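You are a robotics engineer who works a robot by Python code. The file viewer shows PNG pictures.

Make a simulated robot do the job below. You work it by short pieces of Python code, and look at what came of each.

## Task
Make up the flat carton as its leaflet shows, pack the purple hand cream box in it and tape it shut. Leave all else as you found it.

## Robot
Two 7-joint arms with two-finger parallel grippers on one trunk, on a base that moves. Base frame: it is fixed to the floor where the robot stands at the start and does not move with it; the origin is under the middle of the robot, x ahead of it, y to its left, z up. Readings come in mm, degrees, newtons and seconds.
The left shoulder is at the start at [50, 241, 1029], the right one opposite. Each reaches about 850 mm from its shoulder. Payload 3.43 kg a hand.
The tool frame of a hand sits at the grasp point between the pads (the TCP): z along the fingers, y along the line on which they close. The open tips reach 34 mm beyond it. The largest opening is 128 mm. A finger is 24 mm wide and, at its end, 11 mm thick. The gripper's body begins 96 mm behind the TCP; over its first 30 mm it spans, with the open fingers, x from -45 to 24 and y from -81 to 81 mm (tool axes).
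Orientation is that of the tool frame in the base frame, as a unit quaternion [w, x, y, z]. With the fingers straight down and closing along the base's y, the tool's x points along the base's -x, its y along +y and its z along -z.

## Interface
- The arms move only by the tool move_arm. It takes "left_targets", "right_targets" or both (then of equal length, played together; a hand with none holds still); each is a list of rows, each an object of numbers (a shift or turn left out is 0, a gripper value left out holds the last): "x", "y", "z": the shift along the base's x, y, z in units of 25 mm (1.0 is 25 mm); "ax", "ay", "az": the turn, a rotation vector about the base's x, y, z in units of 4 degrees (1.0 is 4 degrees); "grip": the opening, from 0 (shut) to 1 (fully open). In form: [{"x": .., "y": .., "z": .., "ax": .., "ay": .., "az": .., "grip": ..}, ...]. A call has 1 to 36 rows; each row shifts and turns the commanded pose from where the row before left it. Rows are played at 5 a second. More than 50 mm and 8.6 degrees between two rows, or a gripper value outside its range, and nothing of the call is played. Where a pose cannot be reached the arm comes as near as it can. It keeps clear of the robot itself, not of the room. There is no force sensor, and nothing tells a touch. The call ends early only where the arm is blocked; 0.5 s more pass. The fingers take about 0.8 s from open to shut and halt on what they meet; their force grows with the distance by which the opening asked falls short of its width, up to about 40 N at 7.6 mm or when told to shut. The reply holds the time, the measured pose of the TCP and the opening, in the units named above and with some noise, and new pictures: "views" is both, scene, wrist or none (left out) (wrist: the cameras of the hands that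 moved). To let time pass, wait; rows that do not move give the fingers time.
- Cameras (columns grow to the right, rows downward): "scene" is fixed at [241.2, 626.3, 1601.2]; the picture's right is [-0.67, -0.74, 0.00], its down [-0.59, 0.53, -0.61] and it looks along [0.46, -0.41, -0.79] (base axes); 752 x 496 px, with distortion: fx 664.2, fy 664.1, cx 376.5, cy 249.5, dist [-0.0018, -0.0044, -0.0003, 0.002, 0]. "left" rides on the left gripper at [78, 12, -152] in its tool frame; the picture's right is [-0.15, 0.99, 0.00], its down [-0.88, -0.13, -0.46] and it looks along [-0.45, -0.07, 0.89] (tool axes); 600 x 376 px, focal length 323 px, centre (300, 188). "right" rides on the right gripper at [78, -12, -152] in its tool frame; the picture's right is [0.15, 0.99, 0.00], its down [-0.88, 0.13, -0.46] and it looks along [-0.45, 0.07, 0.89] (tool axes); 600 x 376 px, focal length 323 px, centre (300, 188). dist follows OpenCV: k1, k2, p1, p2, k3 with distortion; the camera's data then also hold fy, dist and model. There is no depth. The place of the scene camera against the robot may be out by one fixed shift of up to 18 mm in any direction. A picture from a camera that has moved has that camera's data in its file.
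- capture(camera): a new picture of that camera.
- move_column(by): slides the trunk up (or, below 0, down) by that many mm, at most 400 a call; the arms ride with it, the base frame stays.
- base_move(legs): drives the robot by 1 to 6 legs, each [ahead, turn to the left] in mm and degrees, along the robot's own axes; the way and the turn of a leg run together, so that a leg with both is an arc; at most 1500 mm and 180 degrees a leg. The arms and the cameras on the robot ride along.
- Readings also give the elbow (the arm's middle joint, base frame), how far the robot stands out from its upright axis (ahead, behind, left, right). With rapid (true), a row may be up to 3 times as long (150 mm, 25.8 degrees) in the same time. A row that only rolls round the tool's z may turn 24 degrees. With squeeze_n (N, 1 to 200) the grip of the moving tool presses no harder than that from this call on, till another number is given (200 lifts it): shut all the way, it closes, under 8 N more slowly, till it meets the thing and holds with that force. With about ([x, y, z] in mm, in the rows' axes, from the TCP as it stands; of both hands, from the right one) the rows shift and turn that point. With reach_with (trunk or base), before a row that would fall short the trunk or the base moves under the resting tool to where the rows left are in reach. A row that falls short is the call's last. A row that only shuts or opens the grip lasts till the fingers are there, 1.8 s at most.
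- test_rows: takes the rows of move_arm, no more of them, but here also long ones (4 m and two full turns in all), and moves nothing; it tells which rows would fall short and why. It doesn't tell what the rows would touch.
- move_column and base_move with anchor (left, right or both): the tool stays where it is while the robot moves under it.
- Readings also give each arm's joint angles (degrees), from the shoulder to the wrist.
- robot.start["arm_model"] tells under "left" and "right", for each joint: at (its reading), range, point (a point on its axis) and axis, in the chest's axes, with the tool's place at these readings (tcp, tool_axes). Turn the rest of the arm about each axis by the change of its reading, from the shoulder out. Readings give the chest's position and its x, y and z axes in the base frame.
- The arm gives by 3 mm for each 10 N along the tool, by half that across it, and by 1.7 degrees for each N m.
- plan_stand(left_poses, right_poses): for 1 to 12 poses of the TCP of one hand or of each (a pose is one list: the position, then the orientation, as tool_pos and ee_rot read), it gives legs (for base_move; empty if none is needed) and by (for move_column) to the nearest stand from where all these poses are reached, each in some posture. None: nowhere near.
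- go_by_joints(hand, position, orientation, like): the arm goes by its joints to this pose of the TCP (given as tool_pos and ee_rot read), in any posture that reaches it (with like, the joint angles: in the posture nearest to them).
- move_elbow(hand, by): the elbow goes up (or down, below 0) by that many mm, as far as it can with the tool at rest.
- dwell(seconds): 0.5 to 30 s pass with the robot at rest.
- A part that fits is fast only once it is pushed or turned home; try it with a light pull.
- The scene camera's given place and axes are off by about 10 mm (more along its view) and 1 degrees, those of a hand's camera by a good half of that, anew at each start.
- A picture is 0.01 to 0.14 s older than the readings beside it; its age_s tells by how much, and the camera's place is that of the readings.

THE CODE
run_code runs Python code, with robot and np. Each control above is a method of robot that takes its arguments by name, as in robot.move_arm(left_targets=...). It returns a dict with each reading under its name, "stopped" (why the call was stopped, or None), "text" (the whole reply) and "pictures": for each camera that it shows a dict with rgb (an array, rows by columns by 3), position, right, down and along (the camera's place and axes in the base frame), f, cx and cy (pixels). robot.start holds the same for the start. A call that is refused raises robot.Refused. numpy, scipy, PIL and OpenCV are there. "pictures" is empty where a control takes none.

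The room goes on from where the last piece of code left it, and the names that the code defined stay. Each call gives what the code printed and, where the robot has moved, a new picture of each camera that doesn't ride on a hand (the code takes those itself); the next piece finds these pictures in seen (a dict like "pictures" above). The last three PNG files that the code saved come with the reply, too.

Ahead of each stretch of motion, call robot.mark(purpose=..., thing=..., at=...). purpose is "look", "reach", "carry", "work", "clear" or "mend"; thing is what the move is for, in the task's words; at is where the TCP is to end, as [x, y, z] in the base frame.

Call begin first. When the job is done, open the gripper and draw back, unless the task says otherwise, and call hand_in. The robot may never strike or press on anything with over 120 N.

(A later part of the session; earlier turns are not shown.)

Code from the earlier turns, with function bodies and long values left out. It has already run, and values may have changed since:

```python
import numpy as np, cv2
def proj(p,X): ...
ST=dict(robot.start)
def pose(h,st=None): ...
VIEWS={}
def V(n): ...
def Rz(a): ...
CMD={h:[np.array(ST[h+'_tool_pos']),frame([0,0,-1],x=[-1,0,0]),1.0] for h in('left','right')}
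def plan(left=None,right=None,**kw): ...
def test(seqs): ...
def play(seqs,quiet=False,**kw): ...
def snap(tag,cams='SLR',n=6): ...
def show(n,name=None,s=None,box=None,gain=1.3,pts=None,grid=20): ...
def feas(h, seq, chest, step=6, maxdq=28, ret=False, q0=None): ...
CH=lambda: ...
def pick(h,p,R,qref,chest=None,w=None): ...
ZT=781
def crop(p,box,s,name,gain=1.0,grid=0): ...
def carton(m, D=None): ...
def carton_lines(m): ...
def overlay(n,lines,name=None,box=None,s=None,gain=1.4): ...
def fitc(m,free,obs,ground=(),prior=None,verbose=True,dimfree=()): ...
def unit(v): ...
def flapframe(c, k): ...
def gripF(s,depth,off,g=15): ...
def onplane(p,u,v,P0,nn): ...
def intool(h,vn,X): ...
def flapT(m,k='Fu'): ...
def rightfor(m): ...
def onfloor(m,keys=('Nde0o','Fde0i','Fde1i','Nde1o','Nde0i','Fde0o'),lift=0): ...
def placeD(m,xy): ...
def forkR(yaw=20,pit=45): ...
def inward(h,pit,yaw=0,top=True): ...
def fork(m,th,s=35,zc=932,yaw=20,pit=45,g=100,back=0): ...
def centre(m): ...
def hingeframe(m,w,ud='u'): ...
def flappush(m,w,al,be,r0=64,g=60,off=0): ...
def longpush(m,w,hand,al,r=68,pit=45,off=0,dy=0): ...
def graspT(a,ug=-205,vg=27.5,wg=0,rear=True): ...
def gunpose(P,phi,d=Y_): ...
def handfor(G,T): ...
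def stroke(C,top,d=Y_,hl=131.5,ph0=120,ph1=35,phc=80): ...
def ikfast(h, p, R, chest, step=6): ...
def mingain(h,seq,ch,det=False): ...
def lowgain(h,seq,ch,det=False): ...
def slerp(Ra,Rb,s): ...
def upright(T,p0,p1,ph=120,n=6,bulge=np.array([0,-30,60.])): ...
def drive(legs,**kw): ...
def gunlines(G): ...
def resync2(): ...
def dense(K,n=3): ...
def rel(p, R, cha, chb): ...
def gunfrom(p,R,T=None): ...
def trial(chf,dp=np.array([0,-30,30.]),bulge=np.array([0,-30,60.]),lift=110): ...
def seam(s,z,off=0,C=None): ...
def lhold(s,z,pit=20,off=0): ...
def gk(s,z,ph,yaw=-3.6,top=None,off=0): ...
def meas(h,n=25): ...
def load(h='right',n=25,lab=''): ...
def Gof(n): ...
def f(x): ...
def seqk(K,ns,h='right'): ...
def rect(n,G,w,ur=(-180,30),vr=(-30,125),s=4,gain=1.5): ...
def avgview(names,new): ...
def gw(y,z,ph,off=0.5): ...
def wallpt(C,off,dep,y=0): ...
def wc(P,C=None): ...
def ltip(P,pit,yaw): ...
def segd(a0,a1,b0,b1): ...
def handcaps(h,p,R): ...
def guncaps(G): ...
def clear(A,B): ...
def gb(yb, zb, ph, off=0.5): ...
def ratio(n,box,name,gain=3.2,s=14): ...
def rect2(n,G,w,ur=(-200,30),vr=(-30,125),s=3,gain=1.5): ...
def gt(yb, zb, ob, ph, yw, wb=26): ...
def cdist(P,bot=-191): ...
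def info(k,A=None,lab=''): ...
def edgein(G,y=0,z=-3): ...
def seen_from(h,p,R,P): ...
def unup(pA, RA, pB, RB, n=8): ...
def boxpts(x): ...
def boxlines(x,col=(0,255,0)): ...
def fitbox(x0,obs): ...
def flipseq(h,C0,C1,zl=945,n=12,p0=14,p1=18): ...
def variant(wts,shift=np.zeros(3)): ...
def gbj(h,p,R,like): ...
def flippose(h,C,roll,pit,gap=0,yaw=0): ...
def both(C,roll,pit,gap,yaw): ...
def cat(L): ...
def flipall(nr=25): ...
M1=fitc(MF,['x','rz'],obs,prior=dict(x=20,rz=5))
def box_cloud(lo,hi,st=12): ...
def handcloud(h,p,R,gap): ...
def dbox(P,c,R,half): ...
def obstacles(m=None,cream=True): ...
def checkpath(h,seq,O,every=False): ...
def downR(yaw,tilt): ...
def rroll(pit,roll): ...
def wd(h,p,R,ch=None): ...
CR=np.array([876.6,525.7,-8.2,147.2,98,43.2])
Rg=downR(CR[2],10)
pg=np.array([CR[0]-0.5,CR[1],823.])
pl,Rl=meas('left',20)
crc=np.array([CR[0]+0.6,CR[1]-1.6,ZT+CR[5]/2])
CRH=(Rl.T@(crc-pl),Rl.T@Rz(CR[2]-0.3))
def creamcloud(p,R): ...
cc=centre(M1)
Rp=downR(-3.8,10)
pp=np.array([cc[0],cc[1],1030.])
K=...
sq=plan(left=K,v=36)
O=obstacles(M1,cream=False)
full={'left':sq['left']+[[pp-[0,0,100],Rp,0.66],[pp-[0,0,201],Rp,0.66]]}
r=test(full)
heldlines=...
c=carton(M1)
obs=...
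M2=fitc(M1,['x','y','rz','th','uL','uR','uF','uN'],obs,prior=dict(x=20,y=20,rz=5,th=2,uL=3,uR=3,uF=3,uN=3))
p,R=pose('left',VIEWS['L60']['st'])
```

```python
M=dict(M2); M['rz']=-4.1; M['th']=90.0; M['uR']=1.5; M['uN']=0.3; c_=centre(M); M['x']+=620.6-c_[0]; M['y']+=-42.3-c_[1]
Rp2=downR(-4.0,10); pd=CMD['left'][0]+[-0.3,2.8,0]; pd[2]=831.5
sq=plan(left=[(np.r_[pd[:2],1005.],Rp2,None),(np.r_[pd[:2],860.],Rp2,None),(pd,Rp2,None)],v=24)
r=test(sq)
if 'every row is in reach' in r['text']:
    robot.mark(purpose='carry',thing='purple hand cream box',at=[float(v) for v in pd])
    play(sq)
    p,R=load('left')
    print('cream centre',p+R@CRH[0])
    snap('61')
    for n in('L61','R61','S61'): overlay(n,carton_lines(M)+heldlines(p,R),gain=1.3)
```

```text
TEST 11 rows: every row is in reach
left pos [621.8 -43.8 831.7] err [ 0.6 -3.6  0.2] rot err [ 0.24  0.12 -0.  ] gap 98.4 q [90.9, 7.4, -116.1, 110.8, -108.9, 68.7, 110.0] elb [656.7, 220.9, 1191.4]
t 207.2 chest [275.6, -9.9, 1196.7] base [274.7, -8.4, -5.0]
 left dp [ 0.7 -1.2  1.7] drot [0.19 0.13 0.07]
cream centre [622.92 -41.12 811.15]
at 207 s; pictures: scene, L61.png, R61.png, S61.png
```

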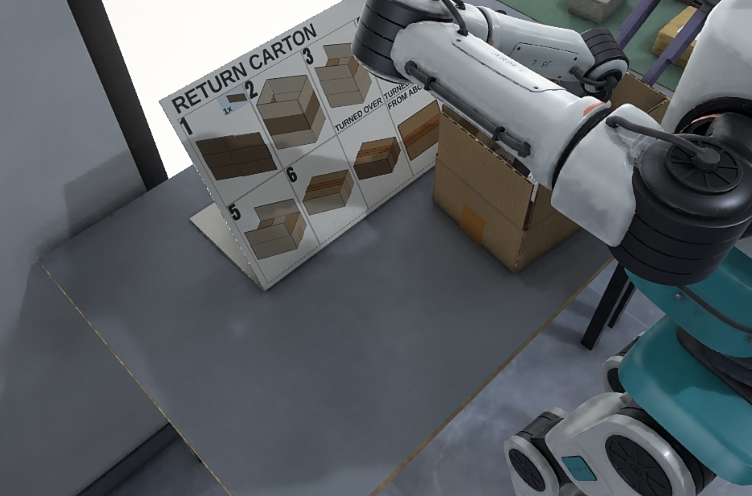

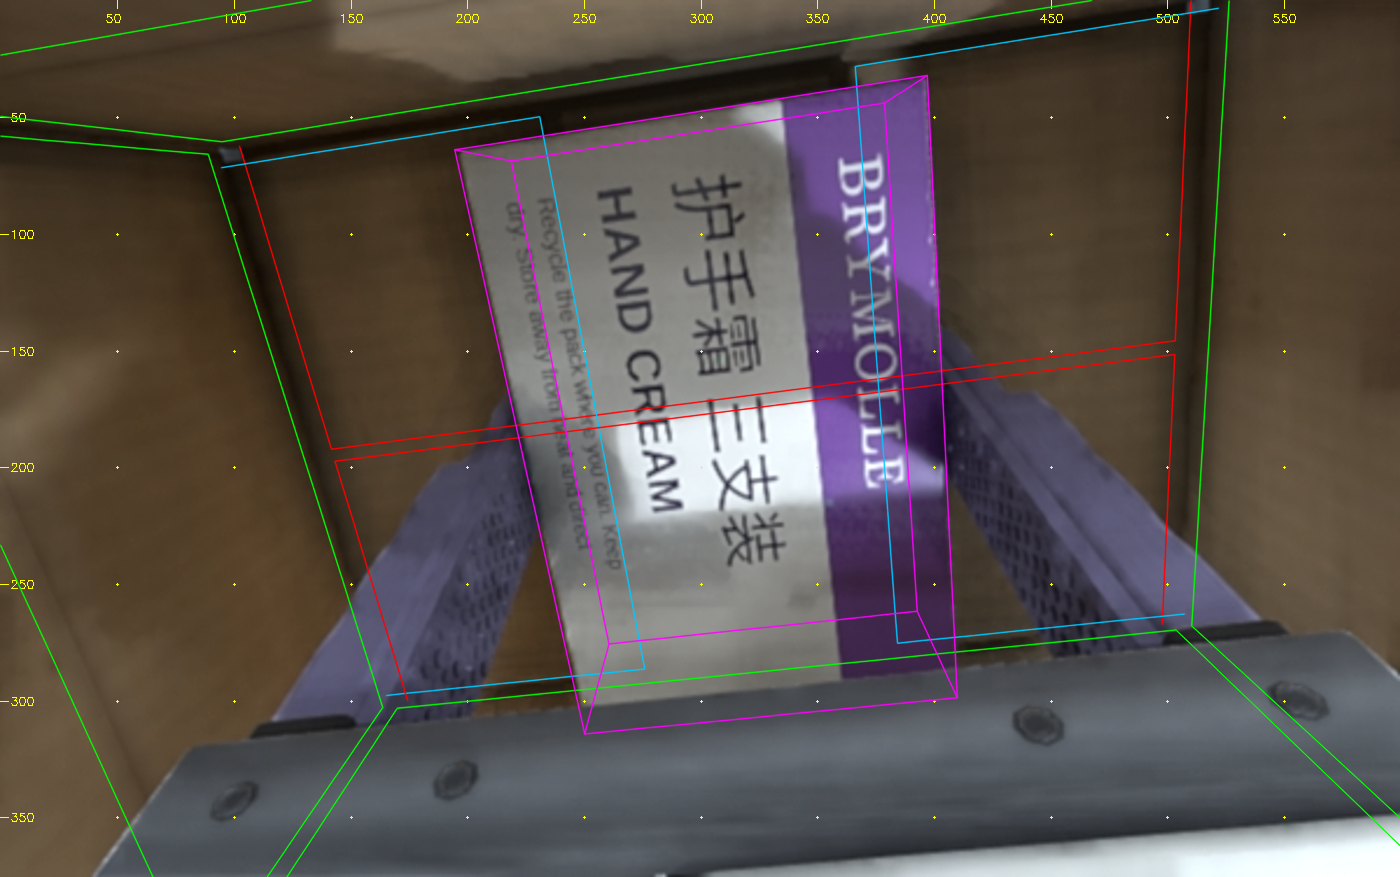

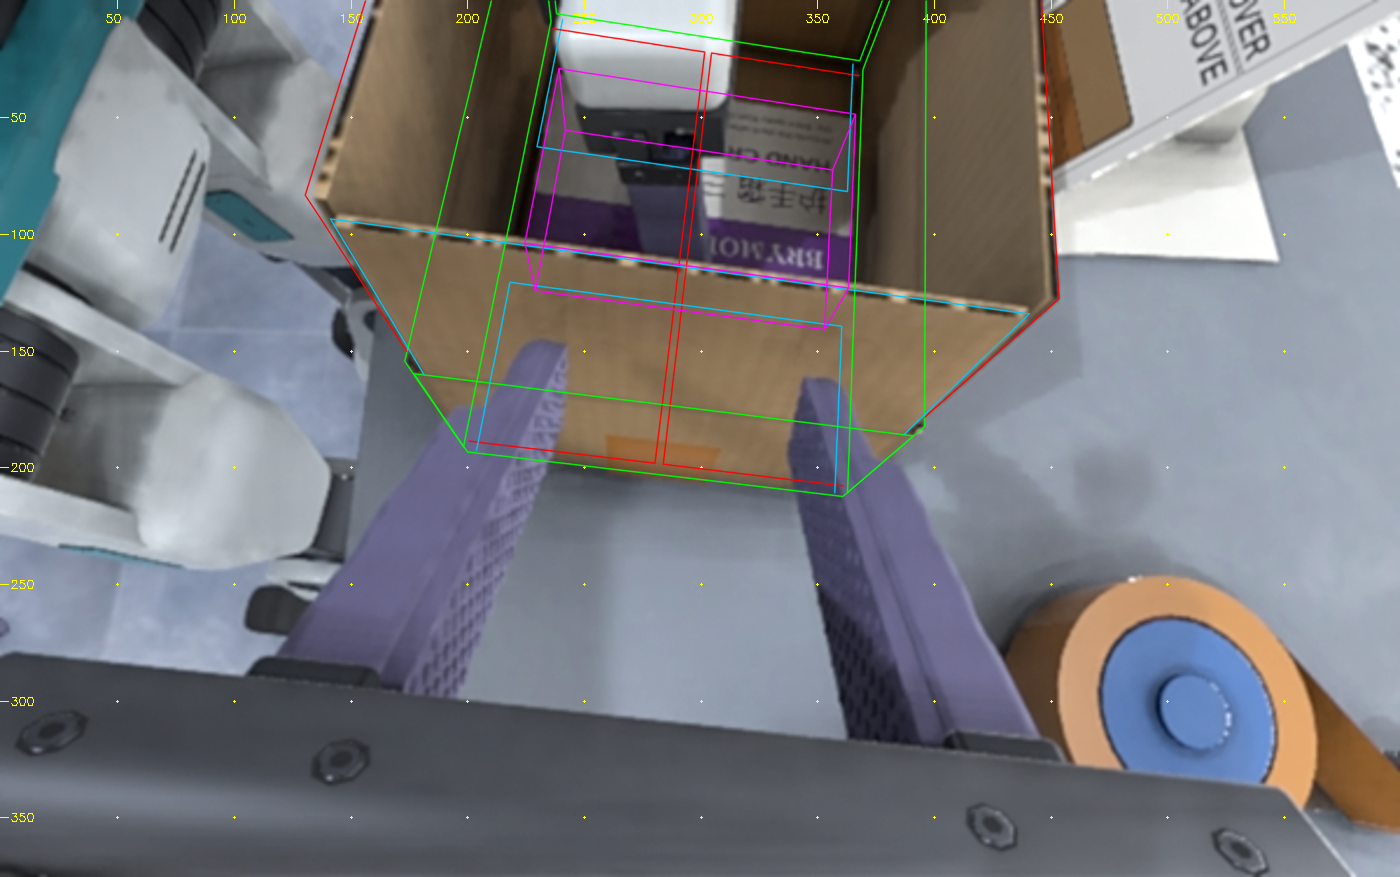

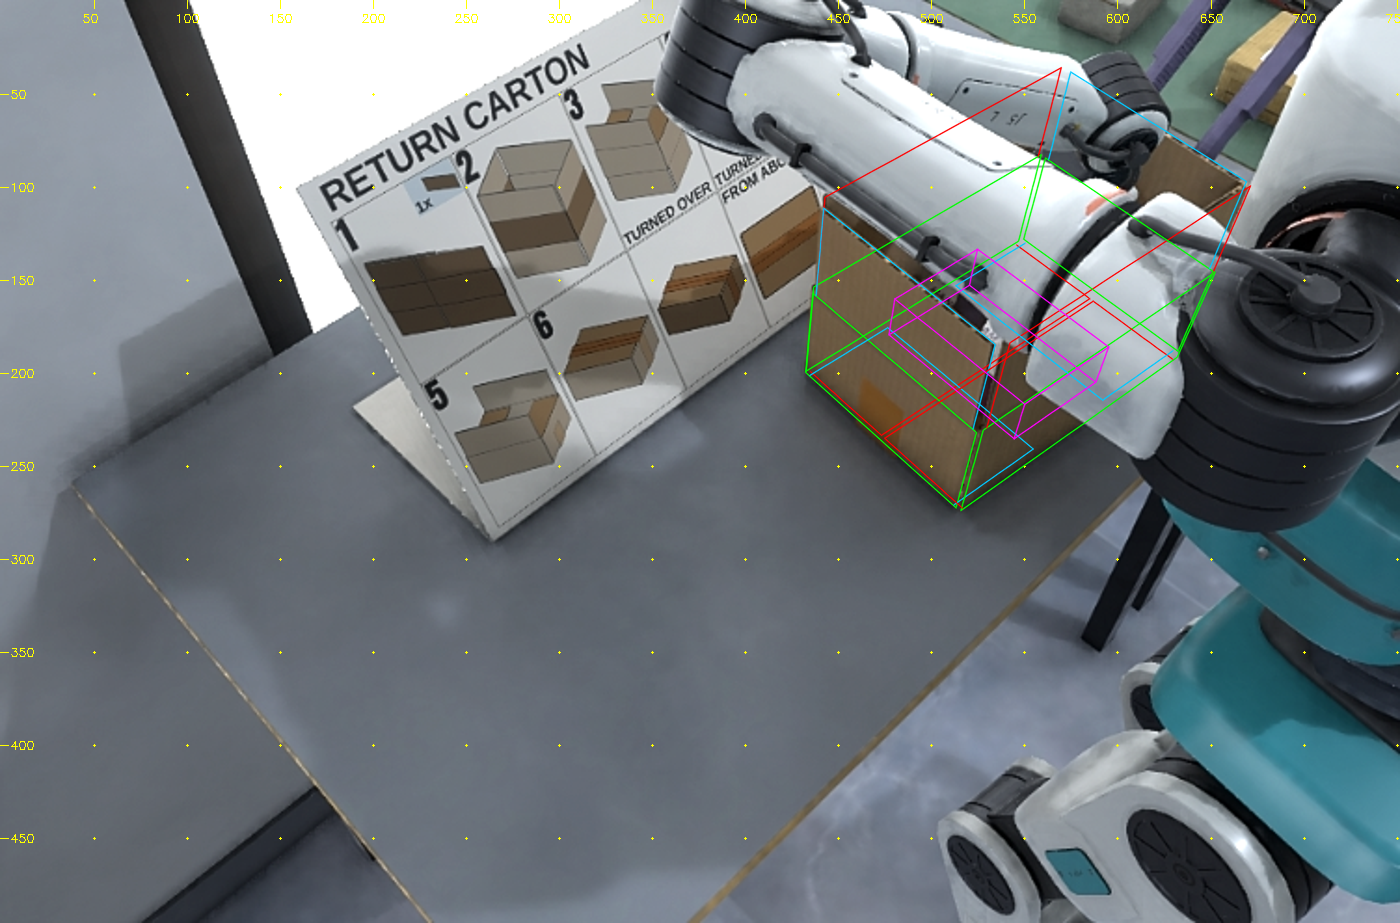

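```python
pl_,Rl_,gl_=flappush(M,'L',0,45,off=14)
p0,R0=CMD['left'][:2]
KL=[(p0+[0,0,60],R0,0.9),(p0+[0,0,150],R0,0.9),(p0+[0,22,200],slerp(R0,Rl_,0.1),0.8),(p0+[3,95,212],slerp(R0,Rl_,0.5),0.6),(p0+[8,165,185],slerp(R0,Rl_,0.88),gl_),(pl_,Rl_,gl_)]
sav=CMD['left'][2]; CMD['left'][2]=0.9
sqL=plan(left=KL,v=32,w=7.5); CMD['left'][2]=sav
sqL['left']=[[p0,R0,0.9]]+sqL['left']
def flapboxes(m):
    c=carton(m); O={}
    for w in 'FLNR':
        a,b,e=(c[w+'ur0i']+c[w+'ur0o'])/2,(c[w+'ur1i']+c[w+'ur1o'])/2,(c[w+'ue0i']+c[w+'ue0o'])/2
        t=unit(b-a); f=unit(e-a); O['f'+w]=((b+e)/2,np.c_[t,f,np.cross(t,f)],np.array([np.linalg.norm(b-a)/2,np.linalg.norm(e-a)/2,1.5]))
    return O
checkpath('left',sqL['left'],{**flapboxes(M),'leaf':obstacles()['leaf']})
print('hands',min(clear(handcaps('left',s[0],s[1]),handcaps('right',*CMD['right'][:2])) for s in sqL['left']))
AP=[(0,45),(20,45),(45,45),(70,50),(95,58),(115,65),(135,72),(152,78),(169,83)]
test({'left':sqL['left'][::2]+[sqL['left'][-1]]+[list(flappush(M,'L',a,b)) for a,b in AP]})
test({'right':[list(flappush(M,'R',a,b)) for a,b in AP]})
```

```text
left {'fF': (np.float64(13.5), 'cam', 0), 'fL': (np.float64(9.7), 'fing', 19), 'fN': (np.float64(12.2), 'wr', 0), 'fR': (np.float64(48.9), 'body', 0), 'leaf': (np.float64(130.1), 'fing', 0)}
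hands (np.float64(55.504017153915186), 'body', 'fing')
TEST 21 rows: every row is in reach
TEST 9 rows: every row is in reach
at 207 s; pictures: scene
```

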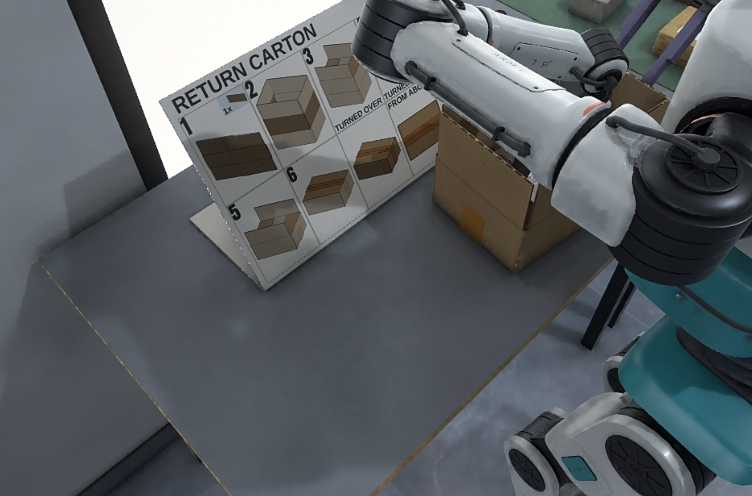

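```python
KL=[(p0+[0,0,60],R0,0.9),(p0+[0,0,150],R0,0.9),(p0+[0,22,203],slerp(R0,Rl_,0.1),0.8),(p0+[3,98,218],slerp(R0,Rl_,0.52),0.6),(p0+[9,172,190],slerp(R0,Rl_,0.9),gl_),(pl_,Rl_,gl_)]
sav=CMD['left'][2]; CMD['left'][2]=0.9
sqL=plan(left=KL,v=32,w=7.5); CMD['left'][2]=sav
sqL['left']=[[p0,R0,0.9]]+sqL['left']
checkpath('left',sqL['left'],flapboxes(M))
robot.mark(purpose='clear',thing='purple hand cream box',at=[float(v) for v in pl_])
play(sqL,squeeze_n=200)
snap('62')
CRin=np.array([622.9,-41.1,-4.2,147.2,98,43.2+6.5])
for n in('L62','R62','S62'): overlay(n,carton_lines(M)+boxlines(CRin,(255,0,255))[:1],gain=1.3)
```

```text
left {'fF': (np.float64(13.5), 'cam', 0), 'fL': (np.float64(12.0), 'fing', 20), 'fN': (np.float64(12.2), 'wr', 0), 'fR': (np.float64(48.9), 'body', 0)}
left pos [633.8 134.4 969.9] err [ 0.35 -2.62 -1.36] rot err [-0.19 -0.24 -0.1 ] gap 60.5 q [81.1, 80.1, -93.5, 125.8, -60.5, 51.1, -59.2] elb [444.2, 522.5, 1190.4]
t 212.4 chest [276.5, -9.6, 1199.6] base [274.6, -8.4, -5.0]
at 212 s; pictures: scene, L62.png, R62.png, S62.png
```

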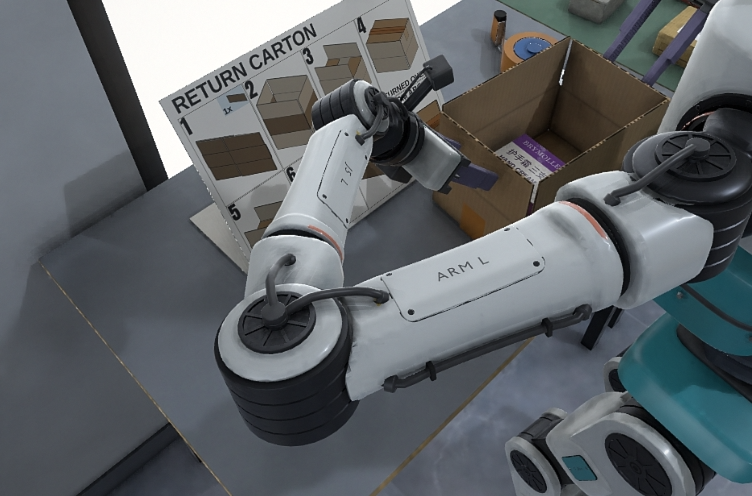

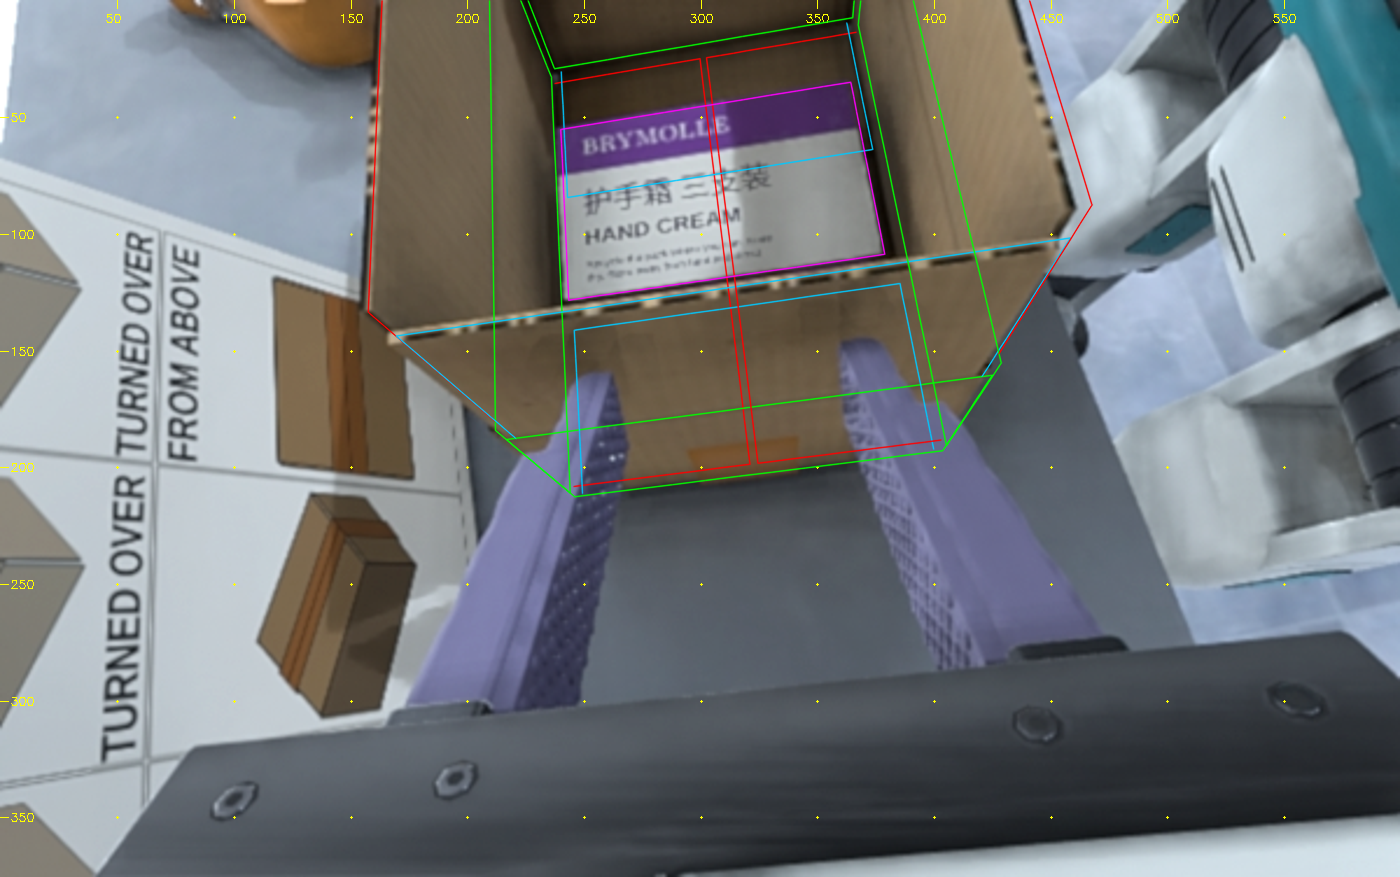

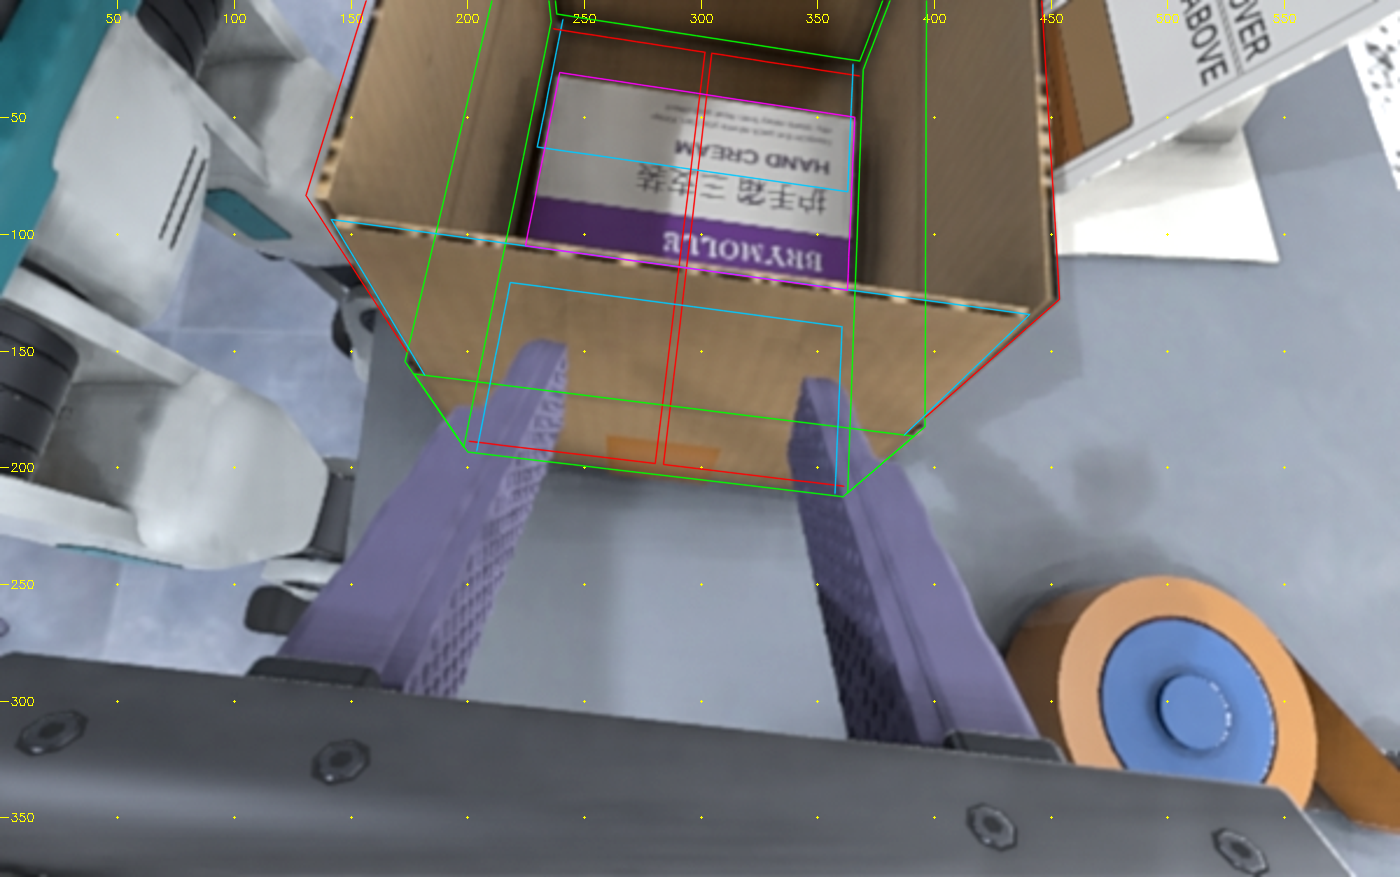

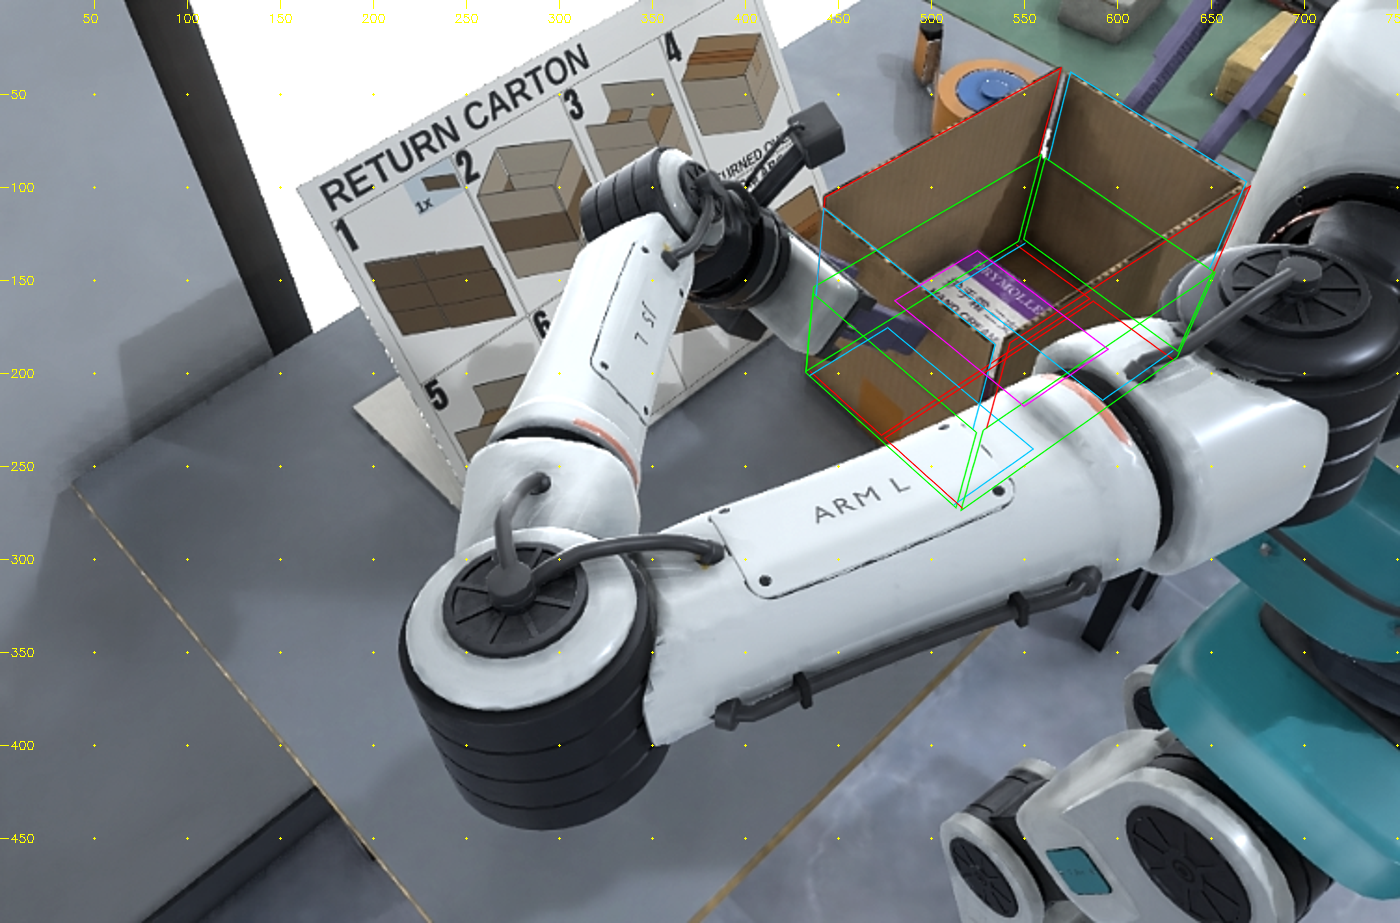

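```python
import linecache
ks=[k for k in linecache.cache if str(k).startswith('code')]
print(len(ks))
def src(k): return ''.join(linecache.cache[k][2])
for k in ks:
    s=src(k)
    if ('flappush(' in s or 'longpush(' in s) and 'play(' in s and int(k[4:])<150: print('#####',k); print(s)
```

```text
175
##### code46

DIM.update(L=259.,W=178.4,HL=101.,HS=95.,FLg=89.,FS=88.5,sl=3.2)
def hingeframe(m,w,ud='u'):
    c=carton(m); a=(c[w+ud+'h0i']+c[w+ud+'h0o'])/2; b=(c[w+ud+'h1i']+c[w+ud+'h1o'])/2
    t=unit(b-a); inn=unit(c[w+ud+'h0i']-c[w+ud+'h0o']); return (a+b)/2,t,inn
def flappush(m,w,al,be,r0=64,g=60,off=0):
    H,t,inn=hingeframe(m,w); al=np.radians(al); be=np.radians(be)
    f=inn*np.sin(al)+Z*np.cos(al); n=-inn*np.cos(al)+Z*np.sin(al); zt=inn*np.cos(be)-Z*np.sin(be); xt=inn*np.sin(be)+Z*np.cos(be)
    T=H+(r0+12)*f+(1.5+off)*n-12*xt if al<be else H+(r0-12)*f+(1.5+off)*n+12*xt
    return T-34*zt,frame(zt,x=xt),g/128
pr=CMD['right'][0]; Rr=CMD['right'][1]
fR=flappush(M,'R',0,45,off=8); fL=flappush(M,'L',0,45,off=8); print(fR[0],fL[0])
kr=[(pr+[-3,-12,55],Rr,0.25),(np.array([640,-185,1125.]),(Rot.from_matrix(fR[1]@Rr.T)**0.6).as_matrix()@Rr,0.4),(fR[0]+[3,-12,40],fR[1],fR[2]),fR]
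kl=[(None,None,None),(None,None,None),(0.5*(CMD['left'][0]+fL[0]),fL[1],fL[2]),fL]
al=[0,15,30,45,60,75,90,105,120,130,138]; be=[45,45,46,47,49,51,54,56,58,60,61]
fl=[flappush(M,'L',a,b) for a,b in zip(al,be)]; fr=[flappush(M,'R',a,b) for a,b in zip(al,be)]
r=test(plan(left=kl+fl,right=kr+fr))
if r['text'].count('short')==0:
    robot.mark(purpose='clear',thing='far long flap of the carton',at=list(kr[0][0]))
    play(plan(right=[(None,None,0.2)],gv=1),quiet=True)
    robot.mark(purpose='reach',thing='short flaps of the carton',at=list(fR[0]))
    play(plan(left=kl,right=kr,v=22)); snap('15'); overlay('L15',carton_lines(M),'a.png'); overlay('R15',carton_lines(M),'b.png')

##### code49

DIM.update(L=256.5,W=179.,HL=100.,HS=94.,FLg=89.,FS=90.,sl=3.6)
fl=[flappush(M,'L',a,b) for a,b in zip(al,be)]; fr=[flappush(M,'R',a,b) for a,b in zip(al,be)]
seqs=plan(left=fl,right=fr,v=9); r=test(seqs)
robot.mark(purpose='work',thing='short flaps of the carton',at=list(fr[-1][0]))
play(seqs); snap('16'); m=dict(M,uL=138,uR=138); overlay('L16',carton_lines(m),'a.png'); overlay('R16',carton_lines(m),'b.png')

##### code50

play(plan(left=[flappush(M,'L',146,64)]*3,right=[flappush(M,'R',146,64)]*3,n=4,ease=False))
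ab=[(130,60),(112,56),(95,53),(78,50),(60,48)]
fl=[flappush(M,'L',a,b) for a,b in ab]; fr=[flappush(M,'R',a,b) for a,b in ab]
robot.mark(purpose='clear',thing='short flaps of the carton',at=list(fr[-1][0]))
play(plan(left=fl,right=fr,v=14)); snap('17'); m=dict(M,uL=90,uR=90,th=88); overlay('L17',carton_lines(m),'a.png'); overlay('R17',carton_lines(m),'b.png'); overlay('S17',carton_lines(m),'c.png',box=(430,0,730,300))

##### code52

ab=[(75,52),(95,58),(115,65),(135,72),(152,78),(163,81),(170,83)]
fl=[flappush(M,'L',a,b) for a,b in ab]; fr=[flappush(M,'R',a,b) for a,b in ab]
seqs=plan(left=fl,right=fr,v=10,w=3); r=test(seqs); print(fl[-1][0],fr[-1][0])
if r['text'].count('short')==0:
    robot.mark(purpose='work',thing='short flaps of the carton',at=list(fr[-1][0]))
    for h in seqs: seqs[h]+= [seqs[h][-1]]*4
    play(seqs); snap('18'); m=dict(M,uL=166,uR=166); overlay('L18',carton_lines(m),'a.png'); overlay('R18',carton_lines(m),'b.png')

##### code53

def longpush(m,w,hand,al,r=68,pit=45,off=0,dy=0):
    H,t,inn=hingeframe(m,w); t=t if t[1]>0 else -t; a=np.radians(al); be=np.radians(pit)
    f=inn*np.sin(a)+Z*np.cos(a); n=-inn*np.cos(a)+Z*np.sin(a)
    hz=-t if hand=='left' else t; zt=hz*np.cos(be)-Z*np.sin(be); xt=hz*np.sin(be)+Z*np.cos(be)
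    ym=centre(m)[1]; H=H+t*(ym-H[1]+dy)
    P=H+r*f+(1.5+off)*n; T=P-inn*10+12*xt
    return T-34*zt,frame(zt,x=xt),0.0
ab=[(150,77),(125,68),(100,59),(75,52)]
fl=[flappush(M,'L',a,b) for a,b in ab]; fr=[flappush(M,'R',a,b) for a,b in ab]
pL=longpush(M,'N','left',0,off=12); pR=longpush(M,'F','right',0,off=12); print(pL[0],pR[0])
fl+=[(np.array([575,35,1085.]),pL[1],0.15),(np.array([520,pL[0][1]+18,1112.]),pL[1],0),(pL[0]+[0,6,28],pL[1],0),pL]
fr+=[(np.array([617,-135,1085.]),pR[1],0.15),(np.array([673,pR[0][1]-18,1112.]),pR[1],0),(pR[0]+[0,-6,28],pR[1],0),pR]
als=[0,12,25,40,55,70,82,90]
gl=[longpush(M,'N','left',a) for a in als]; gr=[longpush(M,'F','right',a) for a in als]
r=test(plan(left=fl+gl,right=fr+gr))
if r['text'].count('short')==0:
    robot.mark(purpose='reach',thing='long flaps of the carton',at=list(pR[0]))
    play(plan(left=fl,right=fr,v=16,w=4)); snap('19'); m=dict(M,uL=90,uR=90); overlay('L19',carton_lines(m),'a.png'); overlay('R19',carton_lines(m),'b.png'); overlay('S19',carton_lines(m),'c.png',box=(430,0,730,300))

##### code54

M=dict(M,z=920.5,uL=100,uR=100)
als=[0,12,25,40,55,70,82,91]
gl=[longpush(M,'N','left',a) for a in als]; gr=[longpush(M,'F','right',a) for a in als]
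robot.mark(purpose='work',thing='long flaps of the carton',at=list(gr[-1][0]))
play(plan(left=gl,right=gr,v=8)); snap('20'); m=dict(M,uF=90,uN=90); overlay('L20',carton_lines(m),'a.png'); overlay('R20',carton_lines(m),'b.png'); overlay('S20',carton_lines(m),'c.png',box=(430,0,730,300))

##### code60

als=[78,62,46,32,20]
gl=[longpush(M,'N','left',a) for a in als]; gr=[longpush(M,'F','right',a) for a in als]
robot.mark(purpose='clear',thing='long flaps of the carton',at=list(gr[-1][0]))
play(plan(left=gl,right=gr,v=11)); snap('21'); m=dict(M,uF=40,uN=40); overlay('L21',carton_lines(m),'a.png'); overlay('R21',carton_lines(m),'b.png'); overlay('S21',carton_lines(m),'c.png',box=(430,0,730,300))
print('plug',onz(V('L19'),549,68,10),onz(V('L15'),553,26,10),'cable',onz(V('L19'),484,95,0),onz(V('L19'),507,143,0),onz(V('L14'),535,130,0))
at 212 s; pictures: none, as the robot has not moved
```

```python
out=''
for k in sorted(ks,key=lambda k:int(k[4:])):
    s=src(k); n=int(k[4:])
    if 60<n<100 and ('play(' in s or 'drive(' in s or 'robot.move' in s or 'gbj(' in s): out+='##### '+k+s
print(len(out)); print(out[:15000])
```

```text
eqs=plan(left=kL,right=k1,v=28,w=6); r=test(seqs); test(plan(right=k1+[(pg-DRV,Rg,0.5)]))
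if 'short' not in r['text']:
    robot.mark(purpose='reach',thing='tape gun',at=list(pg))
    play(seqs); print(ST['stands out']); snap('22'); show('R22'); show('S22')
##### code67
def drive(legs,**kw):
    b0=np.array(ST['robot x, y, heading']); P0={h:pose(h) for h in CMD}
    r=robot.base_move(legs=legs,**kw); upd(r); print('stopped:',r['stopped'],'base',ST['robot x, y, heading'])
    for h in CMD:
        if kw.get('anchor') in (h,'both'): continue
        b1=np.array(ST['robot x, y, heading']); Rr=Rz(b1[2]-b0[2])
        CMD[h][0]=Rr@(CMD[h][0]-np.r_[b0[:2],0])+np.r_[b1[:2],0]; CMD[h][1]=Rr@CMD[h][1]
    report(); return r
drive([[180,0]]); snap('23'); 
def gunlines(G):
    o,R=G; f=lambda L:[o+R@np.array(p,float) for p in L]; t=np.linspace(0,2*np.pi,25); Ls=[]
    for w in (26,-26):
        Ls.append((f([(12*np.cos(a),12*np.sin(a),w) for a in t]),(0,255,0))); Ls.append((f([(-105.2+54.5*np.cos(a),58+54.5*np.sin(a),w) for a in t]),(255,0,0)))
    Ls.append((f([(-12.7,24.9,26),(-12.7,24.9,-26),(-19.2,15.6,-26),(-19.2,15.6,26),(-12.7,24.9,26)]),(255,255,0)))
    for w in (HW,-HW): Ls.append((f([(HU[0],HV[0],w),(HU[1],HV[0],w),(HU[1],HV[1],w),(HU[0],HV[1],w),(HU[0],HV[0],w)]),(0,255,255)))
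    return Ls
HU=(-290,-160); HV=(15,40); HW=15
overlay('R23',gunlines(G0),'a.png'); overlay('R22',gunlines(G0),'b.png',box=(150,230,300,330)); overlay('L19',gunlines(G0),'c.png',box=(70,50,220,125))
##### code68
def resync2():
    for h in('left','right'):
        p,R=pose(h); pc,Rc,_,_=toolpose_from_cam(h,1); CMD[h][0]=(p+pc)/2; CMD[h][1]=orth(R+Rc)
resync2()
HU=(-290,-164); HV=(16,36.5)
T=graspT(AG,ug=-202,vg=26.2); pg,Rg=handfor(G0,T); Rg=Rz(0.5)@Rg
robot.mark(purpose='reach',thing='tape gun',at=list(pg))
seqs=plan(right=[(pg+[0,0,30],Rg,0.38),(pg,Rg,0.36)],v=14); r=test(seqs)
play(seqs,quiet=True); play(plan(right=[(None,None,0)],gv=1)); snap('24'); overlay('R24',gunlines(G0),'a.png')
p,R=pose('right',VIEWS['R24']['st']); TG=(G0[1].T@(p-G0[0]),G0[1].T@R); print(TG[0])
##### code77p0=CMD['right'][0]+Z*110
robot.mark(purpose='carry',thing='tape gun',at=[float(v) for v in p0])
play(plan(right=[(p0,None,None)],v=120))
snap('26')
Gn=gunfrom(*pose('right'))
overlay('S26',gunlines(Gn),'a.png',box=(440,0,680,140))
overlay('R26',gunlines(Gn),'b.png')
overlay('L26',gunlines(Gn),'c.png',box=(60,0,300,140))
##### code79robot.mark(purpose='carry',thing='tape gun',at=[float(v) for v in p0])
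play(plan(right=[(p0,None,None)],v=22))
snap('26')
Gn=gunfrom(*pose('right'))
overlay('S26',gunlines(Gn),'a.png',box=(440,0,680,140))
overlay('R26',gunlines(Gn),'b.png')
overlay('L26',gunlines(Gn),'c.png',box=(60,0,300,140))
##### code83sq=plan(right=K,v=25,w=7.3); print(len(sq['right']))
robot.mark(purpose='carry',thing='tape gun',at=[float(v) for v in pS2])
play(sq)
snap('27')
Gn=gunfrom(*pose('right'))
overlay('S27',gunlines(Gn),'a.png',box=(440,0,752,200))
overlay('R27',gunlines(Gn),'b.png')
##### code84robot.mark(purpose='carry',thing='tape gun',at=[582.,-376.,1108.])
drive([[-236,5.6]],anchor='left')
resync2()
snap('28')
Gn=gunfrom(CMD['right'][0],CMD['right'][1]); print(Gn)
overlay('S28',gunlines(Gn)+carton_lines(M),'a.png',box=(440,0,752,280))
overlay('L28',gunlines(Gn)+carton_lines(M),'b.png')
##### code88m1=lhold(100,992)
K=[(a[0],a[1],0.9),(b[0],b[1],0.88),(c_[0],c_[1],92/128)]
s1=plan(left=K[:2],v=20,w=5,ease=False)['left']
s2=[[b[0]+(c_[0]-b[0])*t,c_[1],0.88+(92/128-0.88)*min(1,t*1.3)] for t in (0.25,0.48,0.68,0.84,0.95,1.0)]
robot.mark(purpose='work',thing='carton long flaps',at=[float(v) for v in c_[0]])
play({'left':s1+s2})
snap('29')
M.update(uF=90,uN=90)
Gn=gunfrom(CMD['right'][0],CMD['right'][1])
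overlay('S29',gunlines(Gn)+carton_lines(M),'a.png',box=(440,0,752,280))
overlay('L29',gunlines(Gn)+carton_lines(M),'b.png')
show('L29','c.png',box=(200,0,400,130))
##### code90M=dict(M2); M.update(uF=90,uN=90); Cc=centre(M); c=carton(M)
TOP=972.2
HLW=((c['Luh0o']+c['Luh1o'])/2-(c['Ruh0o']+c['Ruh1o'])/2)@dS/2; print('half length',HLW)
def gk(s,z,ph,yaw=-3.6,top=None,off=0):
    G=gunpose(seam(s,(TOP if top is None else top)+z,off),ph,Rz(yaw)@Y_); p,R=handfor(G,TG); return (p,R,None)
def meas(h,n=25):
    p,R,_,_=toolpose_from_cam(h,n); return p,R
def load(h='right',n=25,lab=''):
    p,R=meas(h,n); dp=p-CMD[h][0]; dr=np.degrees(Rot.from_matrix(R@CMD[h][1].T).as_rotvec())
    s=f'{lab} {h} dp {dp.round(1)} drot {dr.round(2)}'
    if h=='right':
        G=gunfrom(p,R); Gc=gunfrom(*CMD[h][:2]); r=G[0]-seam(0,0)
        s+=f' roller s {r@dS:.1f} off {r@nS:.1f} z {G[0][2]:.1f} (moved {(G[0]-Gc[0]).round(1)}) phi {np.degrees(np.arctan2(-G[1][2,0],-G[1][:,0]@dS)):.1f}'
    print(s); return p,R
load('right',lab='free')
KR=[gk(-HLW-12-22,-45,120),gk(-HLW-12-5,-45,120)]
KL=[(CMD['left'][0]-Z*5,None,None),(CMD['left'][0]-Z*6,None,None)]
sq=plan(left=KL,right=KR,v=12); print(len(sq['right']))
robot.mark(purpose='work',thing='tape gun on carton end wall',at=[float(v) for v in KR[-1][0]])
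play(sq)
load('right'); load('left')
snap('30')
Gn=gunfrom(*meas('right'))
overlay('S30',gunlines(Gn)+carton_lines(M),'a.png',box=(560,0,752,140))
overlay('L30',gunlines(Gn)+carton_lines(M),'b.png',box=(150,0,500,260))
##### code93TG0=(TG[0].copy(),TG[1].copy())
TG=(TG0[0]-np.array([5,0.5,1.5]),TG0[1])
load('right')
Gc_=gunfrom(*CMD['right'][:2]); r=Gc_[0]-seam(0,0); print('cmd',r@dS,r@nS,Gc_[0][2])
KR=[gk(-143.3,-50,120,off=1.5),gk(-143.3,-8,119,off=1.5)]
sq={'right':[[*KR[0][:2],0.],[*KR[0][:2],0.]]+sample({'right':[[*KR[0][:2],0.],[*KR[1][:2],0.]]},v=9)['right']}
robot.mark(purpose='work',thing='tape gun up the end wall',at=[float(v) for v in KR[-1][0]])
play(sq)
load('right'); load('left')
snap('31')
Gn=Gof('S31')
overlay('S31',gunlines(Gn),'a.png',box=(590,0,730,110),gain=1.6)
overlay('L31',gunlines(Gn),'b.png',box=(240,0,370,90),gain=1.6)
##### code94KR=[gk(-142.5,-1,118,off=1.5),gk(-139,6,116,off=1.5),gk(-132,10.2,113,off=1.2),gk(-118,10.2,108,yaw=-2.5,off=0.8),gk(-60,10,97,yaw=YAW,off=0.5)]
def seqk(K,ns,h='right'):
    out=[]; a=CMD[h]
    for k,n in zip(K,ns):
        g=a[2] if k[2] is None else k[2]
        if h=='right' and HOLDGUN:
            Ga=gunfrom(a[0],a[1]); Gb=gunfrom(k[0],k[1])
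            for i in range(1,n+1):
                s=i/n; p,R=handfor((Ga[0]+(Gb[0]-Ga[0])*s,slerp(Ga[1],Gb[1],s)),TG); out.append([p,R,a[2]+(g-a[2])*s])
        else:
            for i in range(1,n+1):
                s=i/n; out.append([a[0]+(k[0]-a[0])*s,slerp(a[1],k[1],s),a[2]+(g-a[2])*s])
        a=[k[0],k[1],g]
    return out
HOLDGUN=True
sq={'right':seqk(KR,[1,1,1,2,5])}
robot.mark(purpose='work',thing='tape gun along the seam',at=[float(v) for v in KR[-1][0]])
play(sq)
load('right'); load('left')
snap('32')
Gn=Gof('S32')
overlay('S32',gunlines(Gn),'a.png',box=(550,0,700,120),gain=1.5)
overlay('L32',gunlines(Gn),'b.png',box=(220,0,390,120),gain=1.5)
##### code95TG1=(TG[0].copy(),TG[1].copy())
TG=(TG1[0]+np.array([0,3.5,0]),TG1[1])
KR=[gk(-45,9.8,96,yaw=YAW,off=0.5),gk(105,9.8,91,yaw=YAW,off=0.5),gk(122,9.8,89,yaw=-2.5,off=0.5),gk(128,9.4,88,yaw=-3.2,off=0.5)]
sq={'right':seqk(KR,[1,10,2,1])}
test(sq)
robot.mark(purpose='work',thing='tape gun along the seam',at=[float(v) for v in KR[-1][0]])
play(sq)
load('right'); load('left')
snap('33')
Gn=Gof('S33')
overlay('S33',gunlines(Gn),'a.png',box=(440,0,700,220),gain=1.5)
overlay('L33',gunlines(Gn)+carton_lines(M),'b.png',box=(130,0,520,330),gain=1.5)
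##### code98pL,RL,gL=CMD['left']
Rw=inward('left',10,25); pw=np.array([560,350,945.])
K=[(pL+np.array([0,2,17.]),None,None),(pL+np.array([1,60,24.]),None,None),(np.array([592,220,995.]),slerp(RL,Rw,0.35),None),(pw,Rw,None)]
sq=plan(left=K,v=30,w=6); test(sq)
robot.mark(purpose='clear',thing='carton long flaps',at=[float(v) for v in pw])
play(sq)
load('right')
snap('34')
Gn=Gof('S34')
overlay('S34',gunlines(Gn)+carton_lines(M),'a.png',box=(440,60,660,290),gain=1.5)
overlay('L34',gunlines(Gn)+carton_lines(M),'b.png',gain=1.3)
at 212 s; pictures: none, as the robot has not moved
```

```python
c_=centre(M); M['x']+=622.0-c_[0]; M['y']+=-42.0-c_[1]; M['rz']=-3.9; M['uR']=0; M['uL']=0; M['uN']=0; M['uF']=0
c_=centre(M); M['x']+=622.0-c_[0]; M['y']+=-42.0-c_[1]
ab=[(0,45),(15,45),(30,46),(45,47),(60,49),(75,52),(95,58),(115,65),(135,72),(152,78),(163,81),(170,83)]
dL=np.array([0,1.5,0]) # the left hand reads about 2 mm right of its command; the walls stand about 1 mm nearer than the model's
fl=[flappush(M,'L',a,b) for a,b in ab]; fr=[flappush(M,'R',a,b) for a,b in ab]
fl=[(k[0]+dL*0.5,k[1],k[2]) for k in fl]; fr=[(k[0]+[0,1.2,0.5],k[1],k[2]) for k in fr]
sq=plan(left=fl,right=fr,v=11,w=3.2); r=test(sq)
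print('hands',min(clear(handcaps('left',a[0],a[1]),handcaps('right',b[0],b[1])) for a,b in zip(sq['left'],sq['right'])))
for h in sq: checkpath(h,sq[h],{k:v for k,v in flapboxes(M).items() if k in('fF','fN')})
if 'every row is in reach' in r['text']:
    robot.mark(purpose='work',thing='short flaps of the carton',at=[float(v) for v in fr[-1][0]])
    for h in sq: sq[h]+=[sq[h][-1]]*2
    play(sq); snap('63'); m=dict(M,uL=168,uR=168)
    for n in('L63','R63'): overlay(n,carton_lines(m)+boxlines(CRin,(255,0,255))[:1],gain=1.4)
    load('left');
```

```text
TEST 22 rows: every row is in reach
hands (np.float64(38.81466484890149), 'cam', 'cam')
left {'fF': (np.float64(8.6), 'body', 21), 'fN': (np.float64(8.4), 'body', 17)}
right {'fF': (np.float64(8.6), 'body', 21), 'fN': (np.float64(8.4), 'body', 17)}
left pos [628.   68.7 862.9] err [-1.72 -3.26 -1.06] rot err [-0.14 -0.07  0.09] gap 60.5 q [89.9, 39.1, -110.9, 123.0, -101.6, 65.4, -3.1] elb [616.8, 383.9, 1191.6]
right pos [ 613.6 -153.4  864.4] err [-0.68  0.61 -0.06] rot err [-0.02  0.23  0.1 ] gap 60.7 q [92.4, 38.7, -113.4, 121.7, -99.0, 63.5, -7.4] elb [541.8, -453.3, 1205.8]
t 217.3 chest [276.5, -9.6, 1199.2] base [274.6, -8.4, -5.0]
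 left dp [-1.6 -1.9  0.1] drot [-0.18 -0.13  0.09]
at 217 s; pictures: scene, L63.png, R63.png
```

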